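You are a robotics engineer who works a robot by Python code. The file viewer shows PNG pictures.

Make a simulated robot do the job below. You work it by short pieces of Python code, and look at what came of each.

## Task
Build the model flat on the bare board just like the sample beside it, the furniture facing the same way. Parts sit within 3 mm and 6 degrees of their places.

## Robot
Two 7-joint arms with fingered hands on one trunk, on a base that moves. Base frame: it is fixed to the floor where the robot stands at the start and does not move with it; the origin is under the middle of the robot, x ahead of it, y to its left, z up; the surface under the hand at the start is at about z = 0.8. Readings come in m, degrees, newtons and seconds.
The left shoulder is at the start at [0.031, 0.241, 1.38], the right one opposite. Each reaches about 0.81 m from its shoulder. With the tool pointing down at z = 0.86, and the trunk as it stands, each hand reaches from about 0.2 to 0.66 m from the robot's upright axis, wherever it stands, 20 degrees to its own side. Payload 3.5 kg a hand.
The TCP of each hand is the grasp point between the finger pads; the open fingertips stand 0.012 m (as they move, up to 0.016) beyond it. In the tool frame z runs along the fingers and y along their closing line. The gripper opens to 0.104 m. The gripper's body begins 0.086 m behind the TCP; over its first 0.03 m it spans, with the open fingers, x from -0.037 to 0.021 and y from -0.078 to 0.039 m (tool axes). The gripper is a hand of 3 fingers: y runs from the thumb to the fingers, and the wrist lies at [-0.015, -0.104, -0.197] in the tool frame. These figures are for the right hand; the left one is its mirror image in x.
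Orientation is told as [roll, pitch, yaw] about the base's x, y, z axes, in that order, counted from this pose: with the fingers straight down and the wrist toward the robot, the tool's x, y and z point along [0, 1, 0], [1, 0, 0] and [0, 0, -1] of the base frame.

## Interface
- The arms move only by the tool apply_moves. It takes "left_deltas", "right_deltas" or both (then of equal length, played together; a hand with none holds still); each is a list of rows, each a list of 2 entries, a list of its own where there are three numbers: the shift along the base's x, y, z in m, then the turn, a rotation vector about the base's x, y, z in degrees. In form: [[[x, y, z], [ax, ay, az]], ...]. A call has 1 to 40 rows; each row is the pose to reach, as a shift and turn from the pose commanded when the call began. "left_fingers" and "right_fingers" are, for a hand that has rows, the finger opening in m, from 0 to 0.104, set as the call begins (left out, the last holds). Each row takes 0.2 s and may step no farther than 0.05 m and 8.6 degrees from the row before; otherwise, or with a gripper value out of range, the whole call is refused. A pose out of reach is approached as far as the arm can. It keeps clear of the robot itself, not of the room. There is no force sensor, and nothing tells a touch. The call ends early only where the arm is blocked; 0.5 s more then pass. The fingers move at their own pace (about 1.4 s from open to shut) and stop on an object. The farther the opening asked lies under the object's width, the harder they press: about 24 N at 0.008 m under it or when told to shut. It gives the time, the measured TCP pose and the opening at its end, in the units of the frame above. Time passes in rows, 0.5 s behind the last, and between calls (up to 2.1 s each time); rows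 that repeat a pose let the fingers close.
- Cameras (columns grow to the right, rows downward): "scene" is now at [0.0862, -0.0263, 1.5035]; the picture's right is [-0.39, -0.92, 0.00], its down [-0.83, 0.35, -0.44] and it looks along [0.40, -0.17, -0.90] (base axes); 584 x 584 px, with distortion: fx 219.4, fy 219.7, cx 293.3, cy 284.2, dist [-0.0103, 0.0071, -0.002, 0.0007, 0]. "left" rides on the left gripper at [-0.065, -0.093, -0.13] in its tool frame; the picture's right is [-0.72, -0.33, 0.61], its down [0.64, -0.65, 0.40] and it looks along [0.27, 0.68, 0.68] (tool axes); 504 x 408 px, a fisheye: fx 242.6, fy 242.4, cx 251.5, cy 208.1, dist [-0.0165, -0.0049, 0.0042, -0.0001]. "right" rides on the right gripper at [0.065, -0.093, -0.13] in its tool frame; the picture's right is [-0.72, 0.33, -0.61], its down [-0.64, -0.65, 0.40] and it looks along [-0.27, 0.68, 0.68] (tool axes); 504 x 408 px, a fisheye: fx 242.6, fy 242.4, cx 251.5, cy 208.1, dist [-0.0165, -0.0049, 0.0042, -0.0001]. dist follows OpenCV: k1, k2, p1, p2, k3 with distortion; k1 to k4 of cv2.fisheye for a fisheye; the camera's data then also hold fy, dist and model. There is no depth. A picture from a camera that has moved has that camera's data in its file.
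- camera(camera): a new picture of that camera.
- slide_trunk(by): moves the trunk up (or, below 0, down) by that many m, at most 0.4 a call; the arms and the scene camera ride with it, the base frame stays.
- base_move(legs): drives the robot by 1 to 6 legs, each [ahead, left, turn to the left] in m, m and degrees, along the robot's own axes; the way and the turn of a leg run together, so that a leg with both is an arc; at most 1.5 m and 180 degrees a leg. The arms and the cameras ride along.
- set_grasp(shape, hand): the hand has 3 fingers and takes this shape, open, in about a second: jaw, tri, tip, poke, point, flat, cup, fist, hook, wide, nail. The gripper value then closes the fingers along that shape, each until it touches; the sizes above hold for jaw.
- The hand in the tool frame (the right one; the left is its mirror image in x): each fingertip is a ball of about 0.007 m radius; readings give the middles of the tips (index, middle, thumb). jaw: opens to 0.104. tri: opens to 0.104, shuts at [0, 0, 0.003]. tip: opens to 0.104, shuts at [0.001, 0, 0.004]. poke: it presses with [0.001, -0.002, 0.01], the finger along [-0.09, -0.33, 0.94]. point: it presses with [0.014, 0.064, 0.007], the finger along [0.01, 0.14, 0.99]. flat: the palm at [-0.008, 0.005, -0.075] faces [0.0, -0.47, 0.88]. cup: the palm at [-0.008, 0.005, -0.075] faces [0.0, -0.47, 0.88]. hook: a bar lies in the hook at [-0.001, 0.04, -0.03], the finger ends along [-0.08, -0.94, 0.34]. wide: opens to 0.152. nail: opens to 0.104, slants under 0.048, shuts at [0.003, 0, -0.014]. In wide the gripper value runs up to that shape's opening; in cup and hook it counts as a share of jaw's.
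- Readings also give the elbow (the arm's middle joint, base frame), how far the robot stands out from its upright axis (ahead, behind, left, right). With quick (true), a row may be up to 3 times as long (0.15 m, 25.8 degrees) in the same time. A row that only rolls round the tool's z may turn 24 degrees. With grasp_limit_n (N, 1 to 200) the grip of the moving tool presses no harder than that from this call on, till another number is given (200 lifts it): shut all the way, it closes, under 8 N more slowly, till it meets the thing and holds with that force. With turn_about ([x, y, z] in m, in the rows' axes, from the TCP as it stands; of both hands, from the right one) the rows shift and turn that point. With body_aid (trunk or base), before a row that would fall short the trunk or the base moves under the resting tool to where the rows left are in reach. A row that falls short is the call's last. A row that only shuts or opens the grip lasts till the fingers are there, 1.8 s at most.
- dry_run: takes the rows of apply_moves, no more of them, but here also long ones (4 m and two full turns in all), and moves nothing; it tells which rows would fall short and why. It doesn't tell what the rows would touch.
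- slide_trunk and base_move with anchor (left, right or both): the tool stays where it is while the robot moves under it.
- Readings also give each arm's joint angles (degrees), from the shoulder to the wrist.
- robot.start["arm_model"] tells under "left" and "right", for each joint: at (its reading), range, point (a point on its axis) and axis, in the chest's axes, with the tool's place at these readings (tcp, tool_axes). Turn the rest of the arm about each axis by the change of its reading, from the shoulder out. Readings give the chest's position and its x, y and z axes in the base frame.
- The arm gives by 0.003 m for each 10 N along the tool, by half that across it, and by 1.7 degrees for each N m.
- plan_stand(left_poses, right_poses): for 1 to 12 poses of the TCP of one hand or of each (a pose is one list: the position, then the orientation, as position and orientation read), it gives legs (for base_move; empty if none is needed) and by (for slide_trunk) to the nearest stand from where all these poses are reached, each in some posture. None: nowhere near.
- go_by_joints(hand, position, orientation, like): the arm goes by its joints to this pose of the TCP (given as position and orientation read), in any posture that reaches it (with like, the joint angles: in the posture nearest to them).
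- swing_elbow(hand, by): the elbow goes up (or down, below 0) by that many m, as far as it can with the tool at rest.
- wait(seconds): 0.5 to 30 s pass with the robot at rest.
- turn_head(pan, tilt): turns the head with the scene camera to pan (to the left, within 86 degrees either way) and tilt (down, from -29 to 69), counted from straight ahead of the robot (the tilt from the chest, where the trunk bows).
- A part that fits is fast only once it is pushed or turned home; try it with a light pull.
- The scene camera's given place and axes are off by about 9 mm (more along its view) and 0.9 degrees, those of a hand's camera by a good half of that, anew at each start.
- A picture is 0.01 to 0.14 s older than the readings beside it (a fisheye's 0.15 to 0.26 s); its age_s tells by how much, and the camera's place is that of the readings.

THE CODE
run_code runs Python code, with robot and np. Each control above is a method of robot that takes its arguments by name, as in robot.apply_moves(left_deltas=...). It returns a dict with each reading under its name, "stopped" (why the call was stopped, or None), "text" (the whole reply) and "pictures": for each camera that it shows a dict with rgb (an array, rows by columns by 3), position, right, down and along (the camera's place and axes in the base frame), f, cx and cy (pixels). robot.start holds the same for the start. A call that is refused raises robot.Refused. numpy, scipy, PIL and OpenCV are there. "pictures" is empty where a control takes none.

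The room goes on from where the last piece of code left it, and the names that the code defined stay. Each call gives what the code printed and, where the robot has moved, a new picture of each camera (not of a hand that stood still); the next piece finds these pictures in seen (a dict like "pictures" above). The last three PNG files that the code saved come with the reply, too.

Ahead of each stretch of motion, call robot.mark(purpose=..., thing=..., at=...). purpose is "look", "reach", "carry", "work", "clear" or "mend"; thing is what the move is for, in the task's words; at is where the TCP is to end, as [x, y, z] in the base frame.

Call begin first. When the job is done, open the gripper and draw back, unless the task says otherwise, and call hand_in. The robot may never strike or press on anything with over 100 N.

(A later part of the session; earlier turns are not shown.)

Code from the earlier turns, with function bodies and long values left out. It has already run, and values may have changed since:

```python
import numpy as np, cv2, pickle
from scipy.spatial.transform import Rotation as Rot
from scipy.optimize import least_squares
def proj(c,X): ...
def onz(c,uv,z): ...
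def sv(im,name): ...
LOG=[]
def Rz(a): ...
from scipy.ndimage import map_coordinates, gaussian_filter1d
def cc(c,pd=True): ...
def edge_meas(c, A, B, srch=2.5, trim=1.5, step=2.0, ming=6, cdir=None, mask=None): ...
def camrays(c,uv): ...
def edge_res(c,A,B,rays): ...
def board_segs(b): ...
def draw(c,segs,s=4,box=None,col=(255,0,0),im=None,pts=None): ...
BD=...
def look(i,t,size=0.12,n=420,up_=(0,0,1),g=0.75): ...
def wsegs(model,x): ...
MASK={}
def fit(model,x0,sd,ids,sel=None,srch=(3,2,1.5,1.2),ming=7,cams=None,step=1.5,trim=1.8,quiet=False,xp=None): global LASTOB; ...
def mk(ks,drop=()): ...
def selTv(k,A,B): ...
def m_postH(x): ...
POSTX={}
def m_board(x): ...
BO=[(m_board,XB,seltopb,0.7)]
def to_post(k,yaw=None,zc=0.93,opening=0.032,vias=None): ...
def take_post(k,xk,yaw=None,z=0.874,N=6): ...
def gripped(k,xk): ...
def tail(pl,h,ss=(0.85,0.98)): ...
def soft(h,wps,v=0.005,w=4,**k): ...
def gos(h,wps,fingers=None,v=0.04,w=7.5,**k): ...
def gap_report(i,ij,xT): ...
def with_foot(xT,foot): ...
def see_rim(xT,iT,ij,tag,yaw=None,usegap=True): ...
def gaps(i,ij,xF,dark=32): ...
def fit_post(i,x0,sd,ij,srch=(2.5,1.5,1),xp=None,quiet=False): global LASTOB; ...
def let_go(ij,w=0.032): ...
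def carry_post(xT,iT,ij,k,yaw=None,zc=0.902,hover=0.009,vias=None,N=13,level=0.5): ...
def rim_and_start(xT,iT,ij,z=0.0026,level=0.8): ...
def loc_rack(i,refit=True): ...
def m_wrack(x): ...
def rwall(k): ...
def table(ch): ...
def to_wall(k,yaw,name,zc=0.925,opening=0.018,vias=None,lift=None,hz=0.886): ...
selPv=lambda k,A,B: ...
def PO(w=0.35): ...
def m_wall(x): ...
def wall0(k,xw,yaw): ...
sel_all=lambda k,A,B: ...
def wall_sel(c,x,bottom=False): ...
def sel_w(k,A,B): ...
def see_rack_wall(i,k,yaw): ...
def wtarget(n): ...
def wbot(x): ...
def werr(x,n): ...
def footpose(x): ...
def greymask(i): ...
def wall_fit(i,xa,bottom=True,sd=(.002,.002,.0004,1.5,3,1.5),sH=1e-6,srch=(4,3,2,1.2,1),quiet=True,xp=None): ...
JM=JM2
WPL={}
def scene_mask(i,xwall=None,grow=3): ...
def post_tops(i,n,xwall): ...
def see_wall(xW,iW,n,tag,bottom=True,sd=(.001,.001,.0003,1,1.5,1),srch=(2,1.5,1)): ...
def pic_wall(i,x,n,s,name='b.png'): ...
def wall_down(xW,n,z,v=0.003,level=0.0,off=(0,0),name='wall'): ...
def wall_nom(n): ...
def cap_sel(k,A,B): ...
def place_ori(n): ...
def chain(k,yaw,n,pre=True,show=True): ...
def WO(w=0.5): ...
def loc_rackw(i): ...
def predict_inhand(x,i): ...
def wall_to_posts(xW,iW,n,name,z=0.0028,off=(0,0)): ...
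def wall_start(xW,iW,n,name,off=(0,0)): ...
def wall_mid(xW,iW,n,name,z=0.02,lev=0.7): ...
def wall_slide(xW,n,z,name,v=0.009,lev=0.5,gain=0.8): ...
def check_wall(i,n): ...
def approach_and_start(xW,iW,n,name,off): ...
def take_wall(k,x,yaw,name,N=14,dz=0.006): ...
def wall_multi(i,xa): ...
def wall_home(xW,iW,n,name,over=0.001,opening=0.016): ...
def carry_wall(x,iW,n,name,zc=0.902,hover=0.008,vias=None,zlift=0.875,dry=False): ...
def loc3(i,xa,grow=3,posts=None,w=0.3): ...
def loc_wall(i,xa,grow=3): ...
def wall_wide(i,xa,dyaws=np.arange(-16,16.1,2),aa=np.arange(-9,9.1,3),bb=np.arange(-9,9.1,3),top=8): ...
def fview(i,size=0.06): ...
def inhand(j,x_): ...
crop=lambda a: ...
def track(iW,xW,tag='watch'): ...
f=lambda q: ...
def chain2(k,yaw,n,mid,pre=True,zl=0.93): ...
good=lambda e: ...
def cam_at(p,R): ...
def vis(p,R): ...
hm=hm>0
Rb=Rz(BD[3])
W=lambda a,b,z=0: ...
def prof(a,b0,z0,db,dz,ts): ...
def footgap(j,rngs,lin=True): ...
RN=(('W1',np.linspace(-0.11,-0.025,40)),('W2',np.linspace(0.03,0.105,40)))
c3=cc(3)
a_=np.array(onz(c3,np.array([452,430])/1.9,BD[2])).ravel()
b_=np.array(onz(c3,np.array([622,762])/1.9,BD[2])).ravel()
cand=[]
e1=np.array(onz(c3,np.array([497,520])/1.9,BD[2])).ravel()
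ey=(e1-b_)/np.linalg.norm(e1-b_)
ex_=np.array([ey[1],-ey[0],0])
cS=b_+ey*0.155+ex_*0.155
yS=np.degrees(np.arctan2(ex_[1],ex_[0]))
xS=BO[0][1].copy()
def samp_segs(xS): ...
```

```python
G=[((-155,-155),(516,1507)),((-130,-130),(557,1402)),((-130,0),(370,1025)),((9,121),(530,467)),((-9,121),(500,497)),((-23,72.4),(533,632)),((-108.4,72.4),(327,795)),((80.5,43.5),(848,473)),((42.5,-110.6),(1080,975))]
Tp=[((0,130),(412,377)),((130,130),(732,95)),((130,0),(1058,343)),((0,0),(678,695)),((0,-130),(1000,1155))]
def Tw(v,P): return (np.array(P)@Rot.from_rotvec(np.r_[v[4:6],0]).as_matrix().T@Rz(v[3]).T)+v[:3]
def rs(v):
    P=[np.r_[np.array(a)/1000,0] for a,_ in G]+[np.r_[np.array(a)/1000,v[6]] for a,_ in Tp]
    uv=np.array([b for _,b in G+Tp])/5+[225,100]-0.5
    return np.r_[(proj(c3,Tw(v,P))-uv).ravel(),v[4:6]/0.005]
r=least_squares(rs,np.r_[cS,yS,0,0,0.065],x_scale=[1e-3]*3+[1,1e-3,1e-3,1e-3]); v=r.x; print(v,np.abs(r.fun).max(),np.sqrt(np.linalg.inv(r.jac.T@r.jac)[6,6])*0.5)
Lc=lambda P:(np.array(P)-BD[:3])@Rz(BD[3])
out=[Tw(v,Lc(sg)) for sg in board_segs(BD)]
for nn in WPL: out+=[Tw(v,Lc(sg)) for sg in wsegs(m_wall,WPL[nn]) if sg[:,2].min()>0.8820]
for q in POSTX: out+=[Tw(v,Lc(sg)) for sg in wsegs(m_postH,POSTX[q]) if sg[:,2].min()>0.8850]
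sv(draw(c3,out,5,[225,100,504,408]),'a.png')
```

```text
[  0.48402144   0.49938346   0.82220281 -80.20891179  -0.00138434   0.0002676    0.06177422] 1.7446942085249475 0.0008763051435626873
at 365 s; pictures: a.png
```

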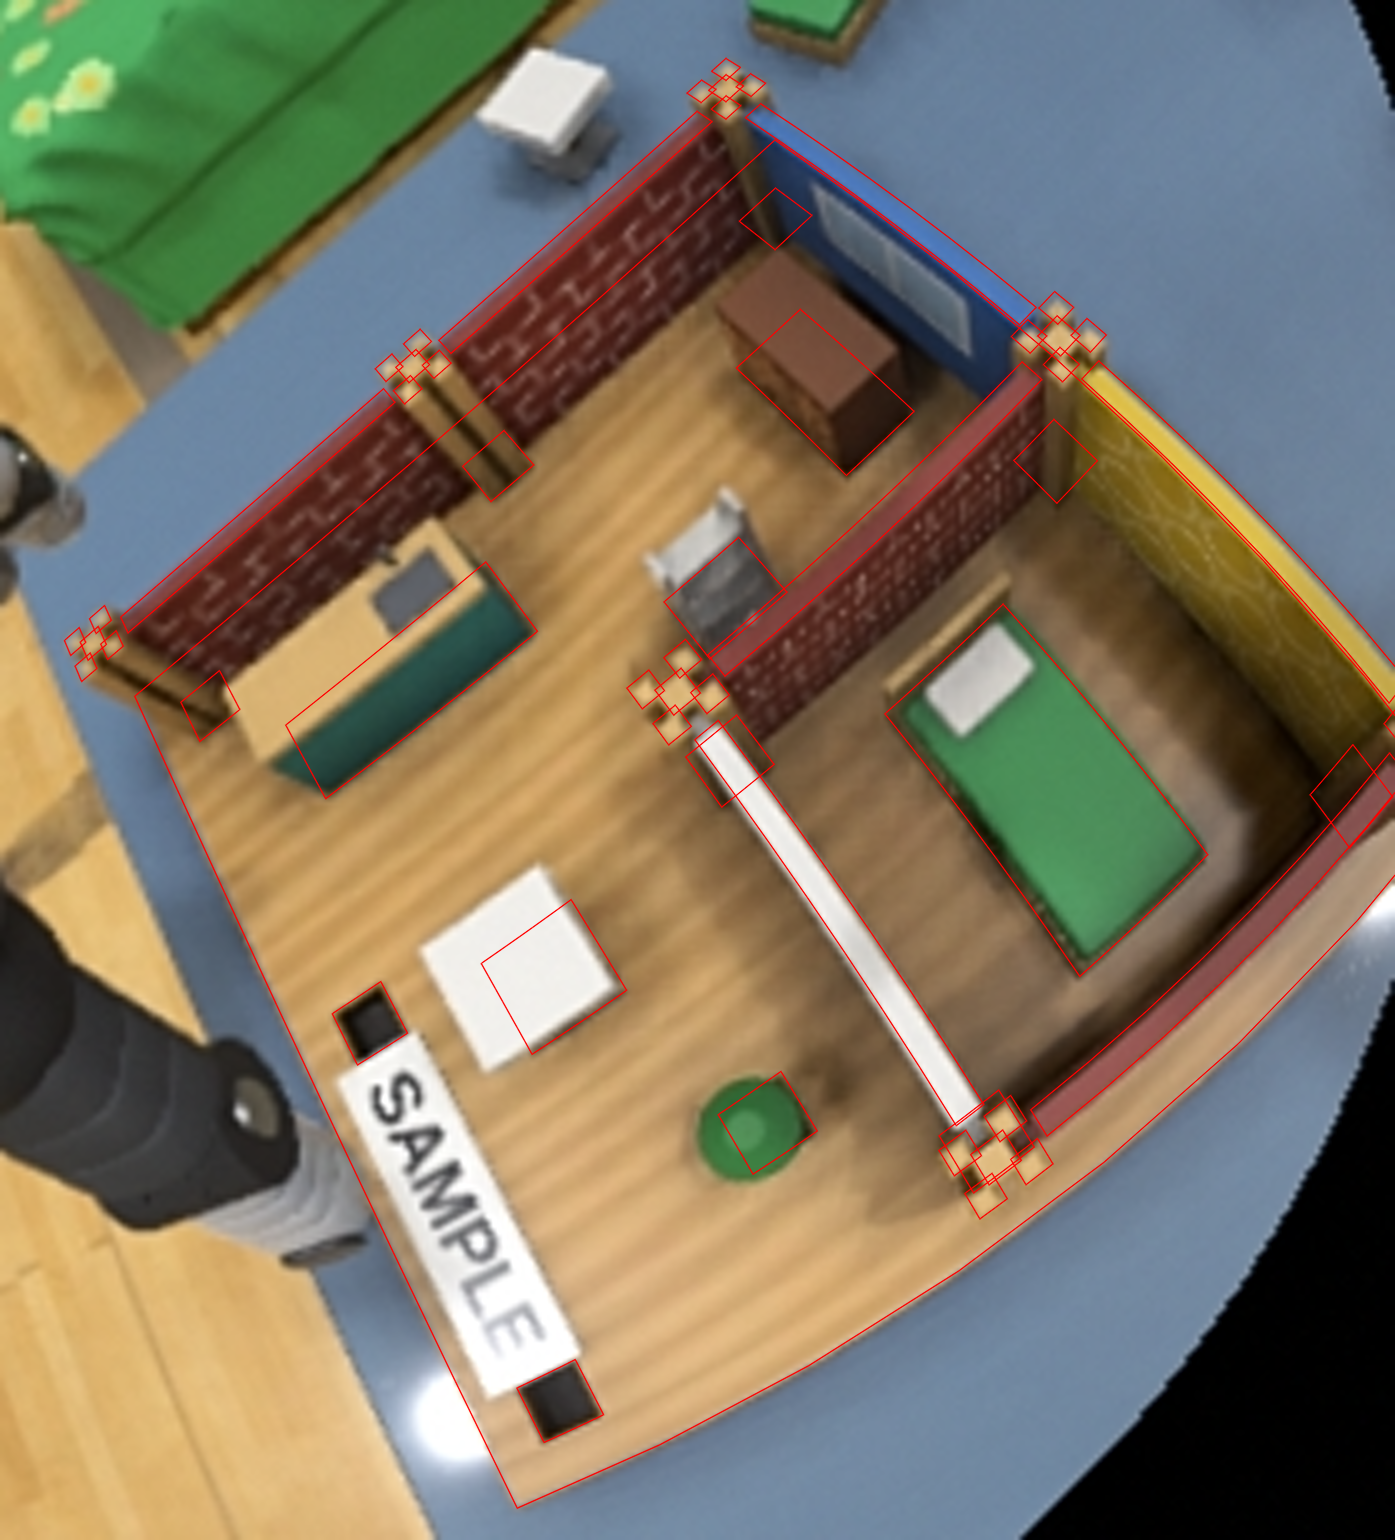

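```python
LS=Lc(board_segs(BD))
CAPS=[sg for nn in WPL for sg in Lc(wsegs(m_wall,WPL[nn])) if sg[:,2].min()>0.0612 and np.linalg.norm(sg[1]-sg[0])>0.05]
CAPN=[nn for nn in WPL for sg in Lc(wsegs(m_wall,WPL[nn])) if sg[:,2].min()>0.0612 and np.linalg.norm(sg[1]-sg[0])>0.05]
BOX=[]
for nn in WPL:
    l=Lc(wsegs(m_wall,WPL[nn]).reshape(-1,3)); BOX.append((l.min(0),l.max(0)))
for q in POSTX: BOX.append((np.array([q[0]*.13-.009,q[1]*.13-.009,0]),np.array([q[0]*.13+.009,q[1]*.13+.009,.065])))
for j_,h_,g_ in ((9,.045,.002),(10,.035,.002),(11,.07,.002),(12,.04,.002),(13,.04,.006),(14,.045,.006)):
    l=LS[4*j_:4*j_+4].reshape(-1,3); BOX.append((l.min(0)-[g_,g_,0],l.max(0)+[g_,g_,h_]))
def visible(P,C,m=0.0015):
    ok=np.ones(len(P),bool); d=C-P; d/=np.linalg.norm(d,axis=1)[:,None]; P=P+d*0.006
    for lo,hi in BOX:
        t1=(lo-m-P)/d; t2=(hi+m-P)/d; tn=np.minimum(t1,t2).max(1); tf=np.maximum(t1,t2).min(1); ok&=~((tf>np.maximum(tn,0)))
    return ok
def hfit(j,v0,extra_mask=None,show=None,bias=0.0):
    c=cc(j); v=np.r_[v0[:6],0.0]; segs=[(sg,0) for sg in list(LS[60:64])+list(LS[0:8])]+[(sg,1) for sg in CAPS]
    m=(hm.copy() if extra_mask is None else extra_mask).astype(np.uint8)
    for srch in (4,2.5,1.5,1.0):
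        A=[];B=[];K=[];RY=[];PT_=[]
        Cl=(c['position']-v[:3])@Rz(v[3])
        for sg,kd in segs:
            sg2=sg+[0,0,v[6]*kd]; L=np.linalg.norm(sg[1]-sg[0]); nseg=max(1,int(L/0.012)); tt=np.linspace(0.04,0.96,nseg+1) if L>0.05 else np.array([0.2,0.8])
            P=sg2[0]+np.outer(tt,sg2[1]-sg2[0]); ok=visible(P,Cl)
            for a in range(len(tt)-1):
                if ok[a] and ok[a+1]:
                    Pa,Pb=Tw(v,P[a]),Tw(v,P[a+1])
                    if (Pa-c['position'])@c['along']<0.02: continue
                    mm=edge_meas(c,Pa,Pb,srch=srch,ming=6,mask=m,step=2)
                    if len(mm): A+=[sg[0]]*len(mm);B+=[sg[1]]*len(mm);K+=[kd]*len(mm);RY+=list(camrays(c,mm));PT_+=list(mm)
        A,B,K,RY=map(np.array,(A,B,K,RY))
        def f(v):
            dz=np.outer(K*v[6],[0,0,1]); e=edge_res(c,Tw(v,A+dz),Tw(v,B+dz),RY)/0.3
            return np.r_[np.sign(e)*np.sqrt(np.log1p(e*e)),v[4:6]/0.004]
        r=least_squares(f,v,x_scale=[1e-3]*3+[1,1e-3,1e-3,1e-3]); v=r.x
    print(j,LOG[j]['tag'],'floor pts',int((K==0).sum()),'cap pts',int(K.sum()),'cap height %.1f mm'%(62+v[6]*1000),'pose',v[:6].round(4),'med %.2f'%(np.median(np.abs(r.fun))*0.3))
    if show: sv(draw(c,[Tw(v,sg+[0,0,v[6]*kd]) for sg,kd in segs],4,show,pts=np.array(PT_)),'a.png')
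    return v
big=np.zeros_like(hm); import cv2
big=big.astype(np.uint8); cv2.fillPoly(big,[np.array([[0,140],[180,140],[250,190],[245,230],[225,235],[240,280],[300,320],[305,360],[270,360],[0,408]])],1)
vS=hfit(3,v,extra_mask=big,show=[225,100,504,408]); hfit(7,vS,extra_mask=big)
vM=np.r_[BD[:4],0,0]
hfit(205,vM); hfit(206,vM,extra_mask=big); None
```

```text
3 sample1 floor pts 138 cap pts 406 cap height 64.0 mm pose [  0.4832   0.5      0.8199 -80.3395  -0.0007   0.003 ] med 0.07
7 low1 floor pts 138 cap pts 401 cap height 64.2 mm pose [  0.4834   0.4997   0.8193 -80.4812  -0.0026   0.0018] med 0.08
205 whole model floor pts 176 cap pts 285 cap height 61.9 mm pose [ 0.6147 -0.1898  0.8213 19.0769  0.0003 -0.0034] med 0.13
206 drawn back floor pts 104 cap pts 181 cap height 65.1 mm pose [ 0.6154 -0.1913  0.8172 19.0654  0.0033 -0.0016] med 0.12
at 365 s; pictures: a.png
```

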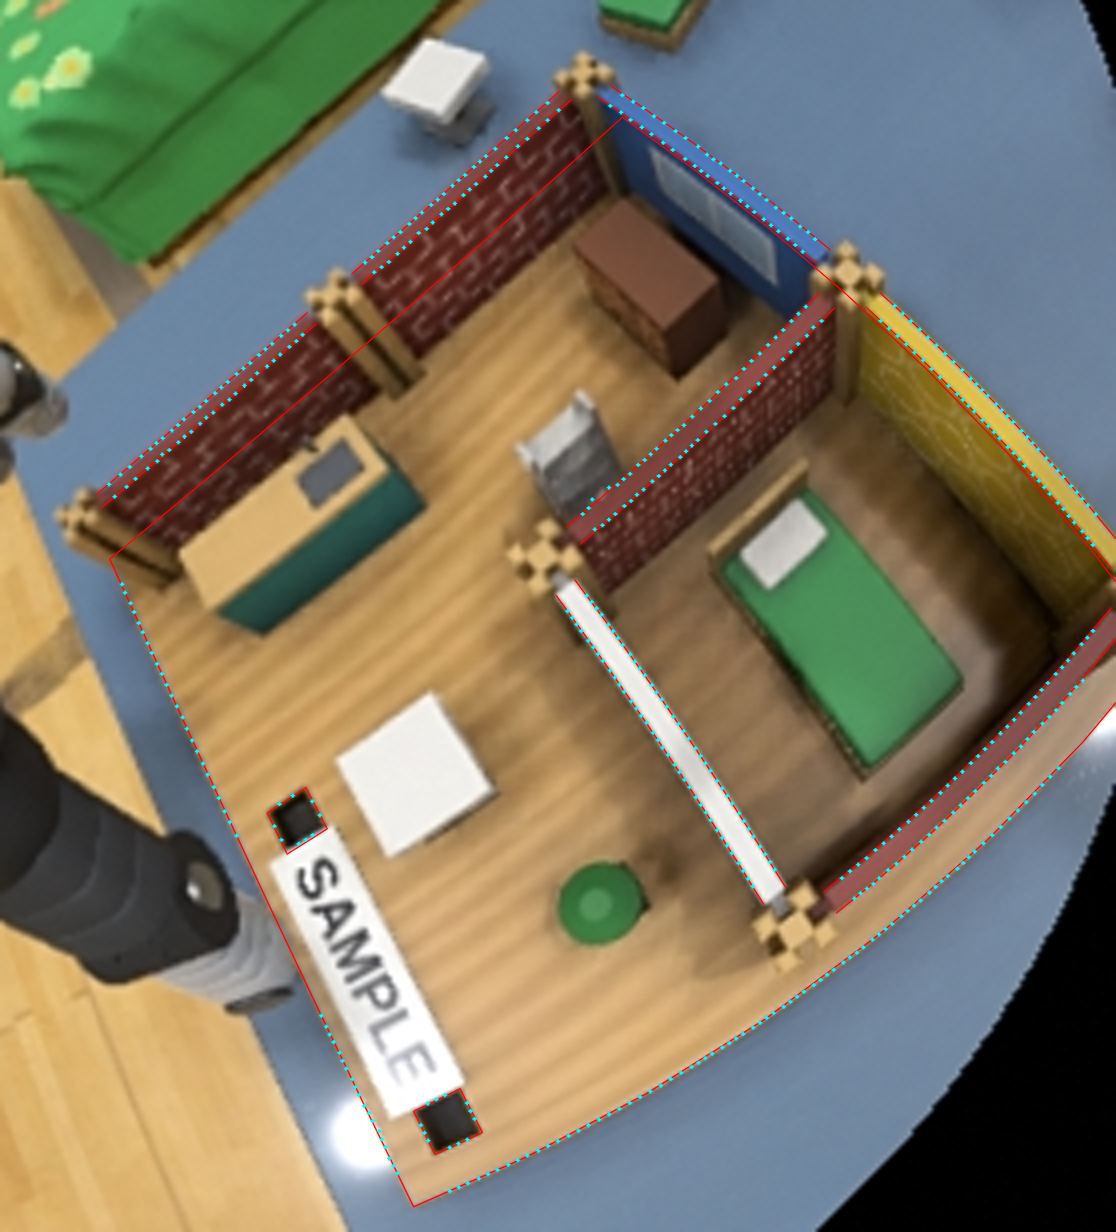

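```python
def post_rel(j,v,mask):
    c=cc(j); MASK[j]=mask.astype(np.uint8); o={}
    for q in POSTX:
        x0=POSTX[q].copy(); x0[:3]=Tw(v,[q[0]*.13,q[1]*.13,0.065+v[6]]); x0[3]=v[3]
        Sg=wsegs(m_postH,x0); zt=x0[2]; s=mk({k_ for k_,sg in enumerate(Sg) if sg[:,2].min()>zt-0.0002 and np.linalg.norm((sg.mean(0)-x0[:3])[:2])<0.0045})
        try:
            y=fit(m_postH,x0,[.0003,.0003,.004,.3,.1,.1]+[1e-6]*4,[j],sel=selTv,srch=(2,1.5,1),ming=4,trim=1.2,step=1,quiet=True); o[q]=round(float((y[2]-x0[2])*1000+3),1)
        except Exception as e: o[q]=None
    print(j,'post top above the wall caps (mm):',o)
post_rel(3,vS,big); post_rel(7,hfit(7,vS,extra_mask=big),big); v205=hfit(205,vM); post_rel(205,v205,hm)
sv(np.vstack([np.hstack([look(j,Tw(v_,[q[0]*.13,q[1]*.13,0.05]),0.07,420,up_=(0,0,1))['rgb'] for q in ((-1,1),(0,1),(1,1),(1,0))]) for j,v_ in ((3,vS),(205,v205))]),'a.png')
```

```text
3 post top above the wall caps (mm): {(1, 1): 3.0, (0, 1): 3.2, (-1, 1): 3.0, (1, 0): 3.0, (0, 0): 3.2, (1, -1): 3.0, (0, -1): 2.2}
7 low1 floor pts 138 cap pts 401 cap height 64.2 mm pose [  0.4834   0.4997   0.8193 -80.4812  -0.0026   0.0018] med 0.08
7 post top above the wall caps (mm): {(1, 1): 3.2, (0, 1): 3.4, (-1, 1): 2.2, (1, 0): 3.0, (0, 0): 3.2, (1, -1): 3.2, (0, -1): 1.7}
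205 whole model floor pts 176 cap pts 285 cap height 61.9 mm pose [ 0.6147 -0.1898  0.8213 19.0769  0.0003 -0.0034] med 0.13
205 post top above the wall caps (mm): {(1, 1): 3.3, (0, 1): 4.5, (-1, 1): 3.0, (1, 0): 3.1, (0, 0): 3.3, (1, -1): 3.1, (0, -1): 3.6}
at 365 s; pictures: a.png
```

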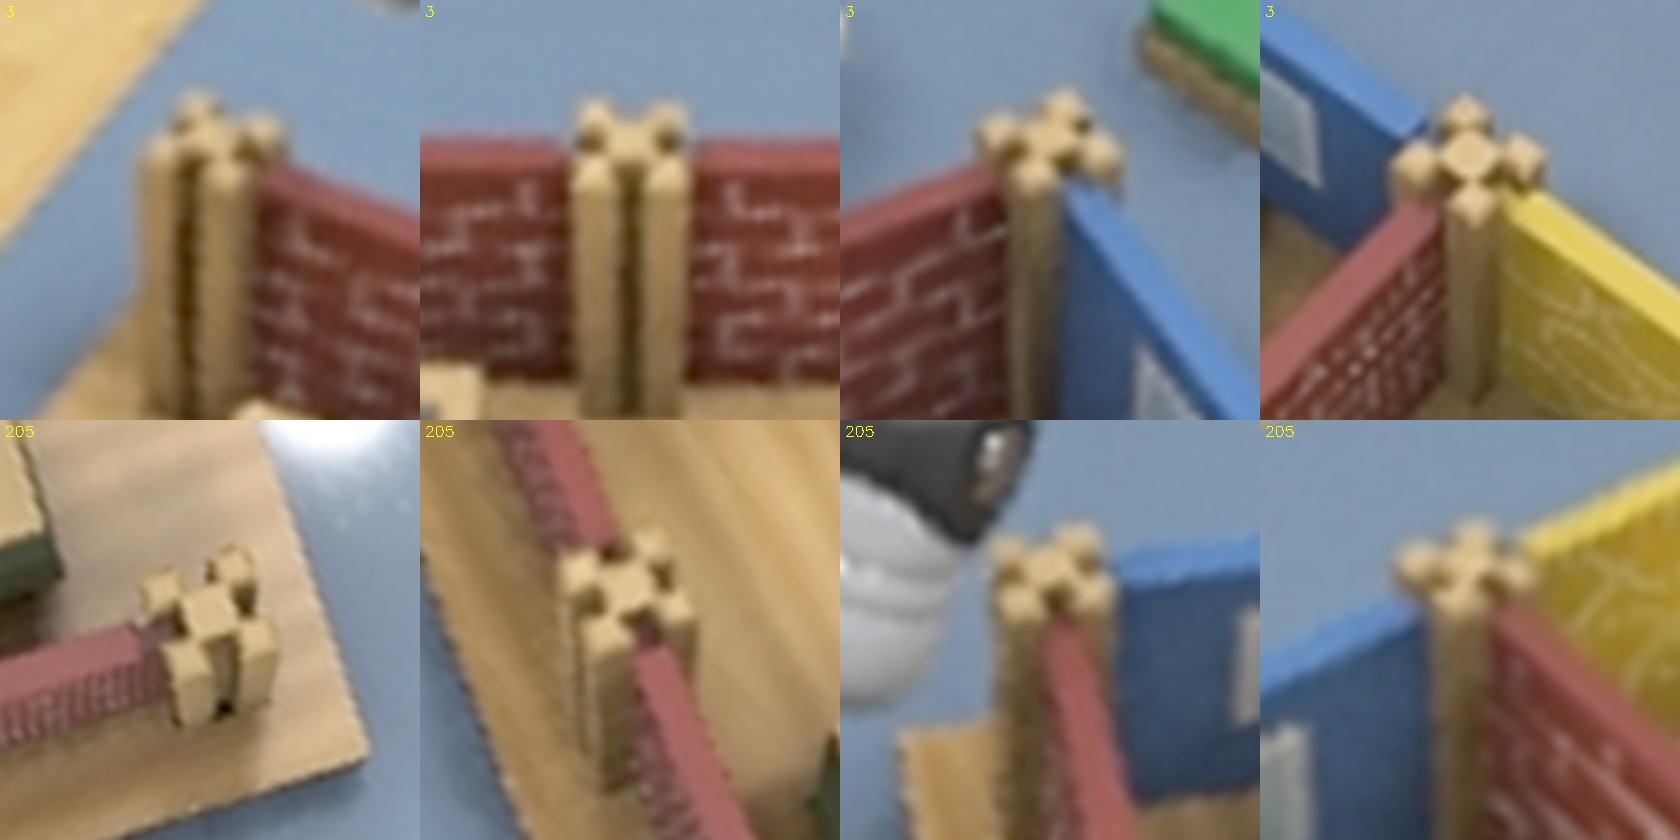

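Request:
hand_in()

```text
Handed in.
```

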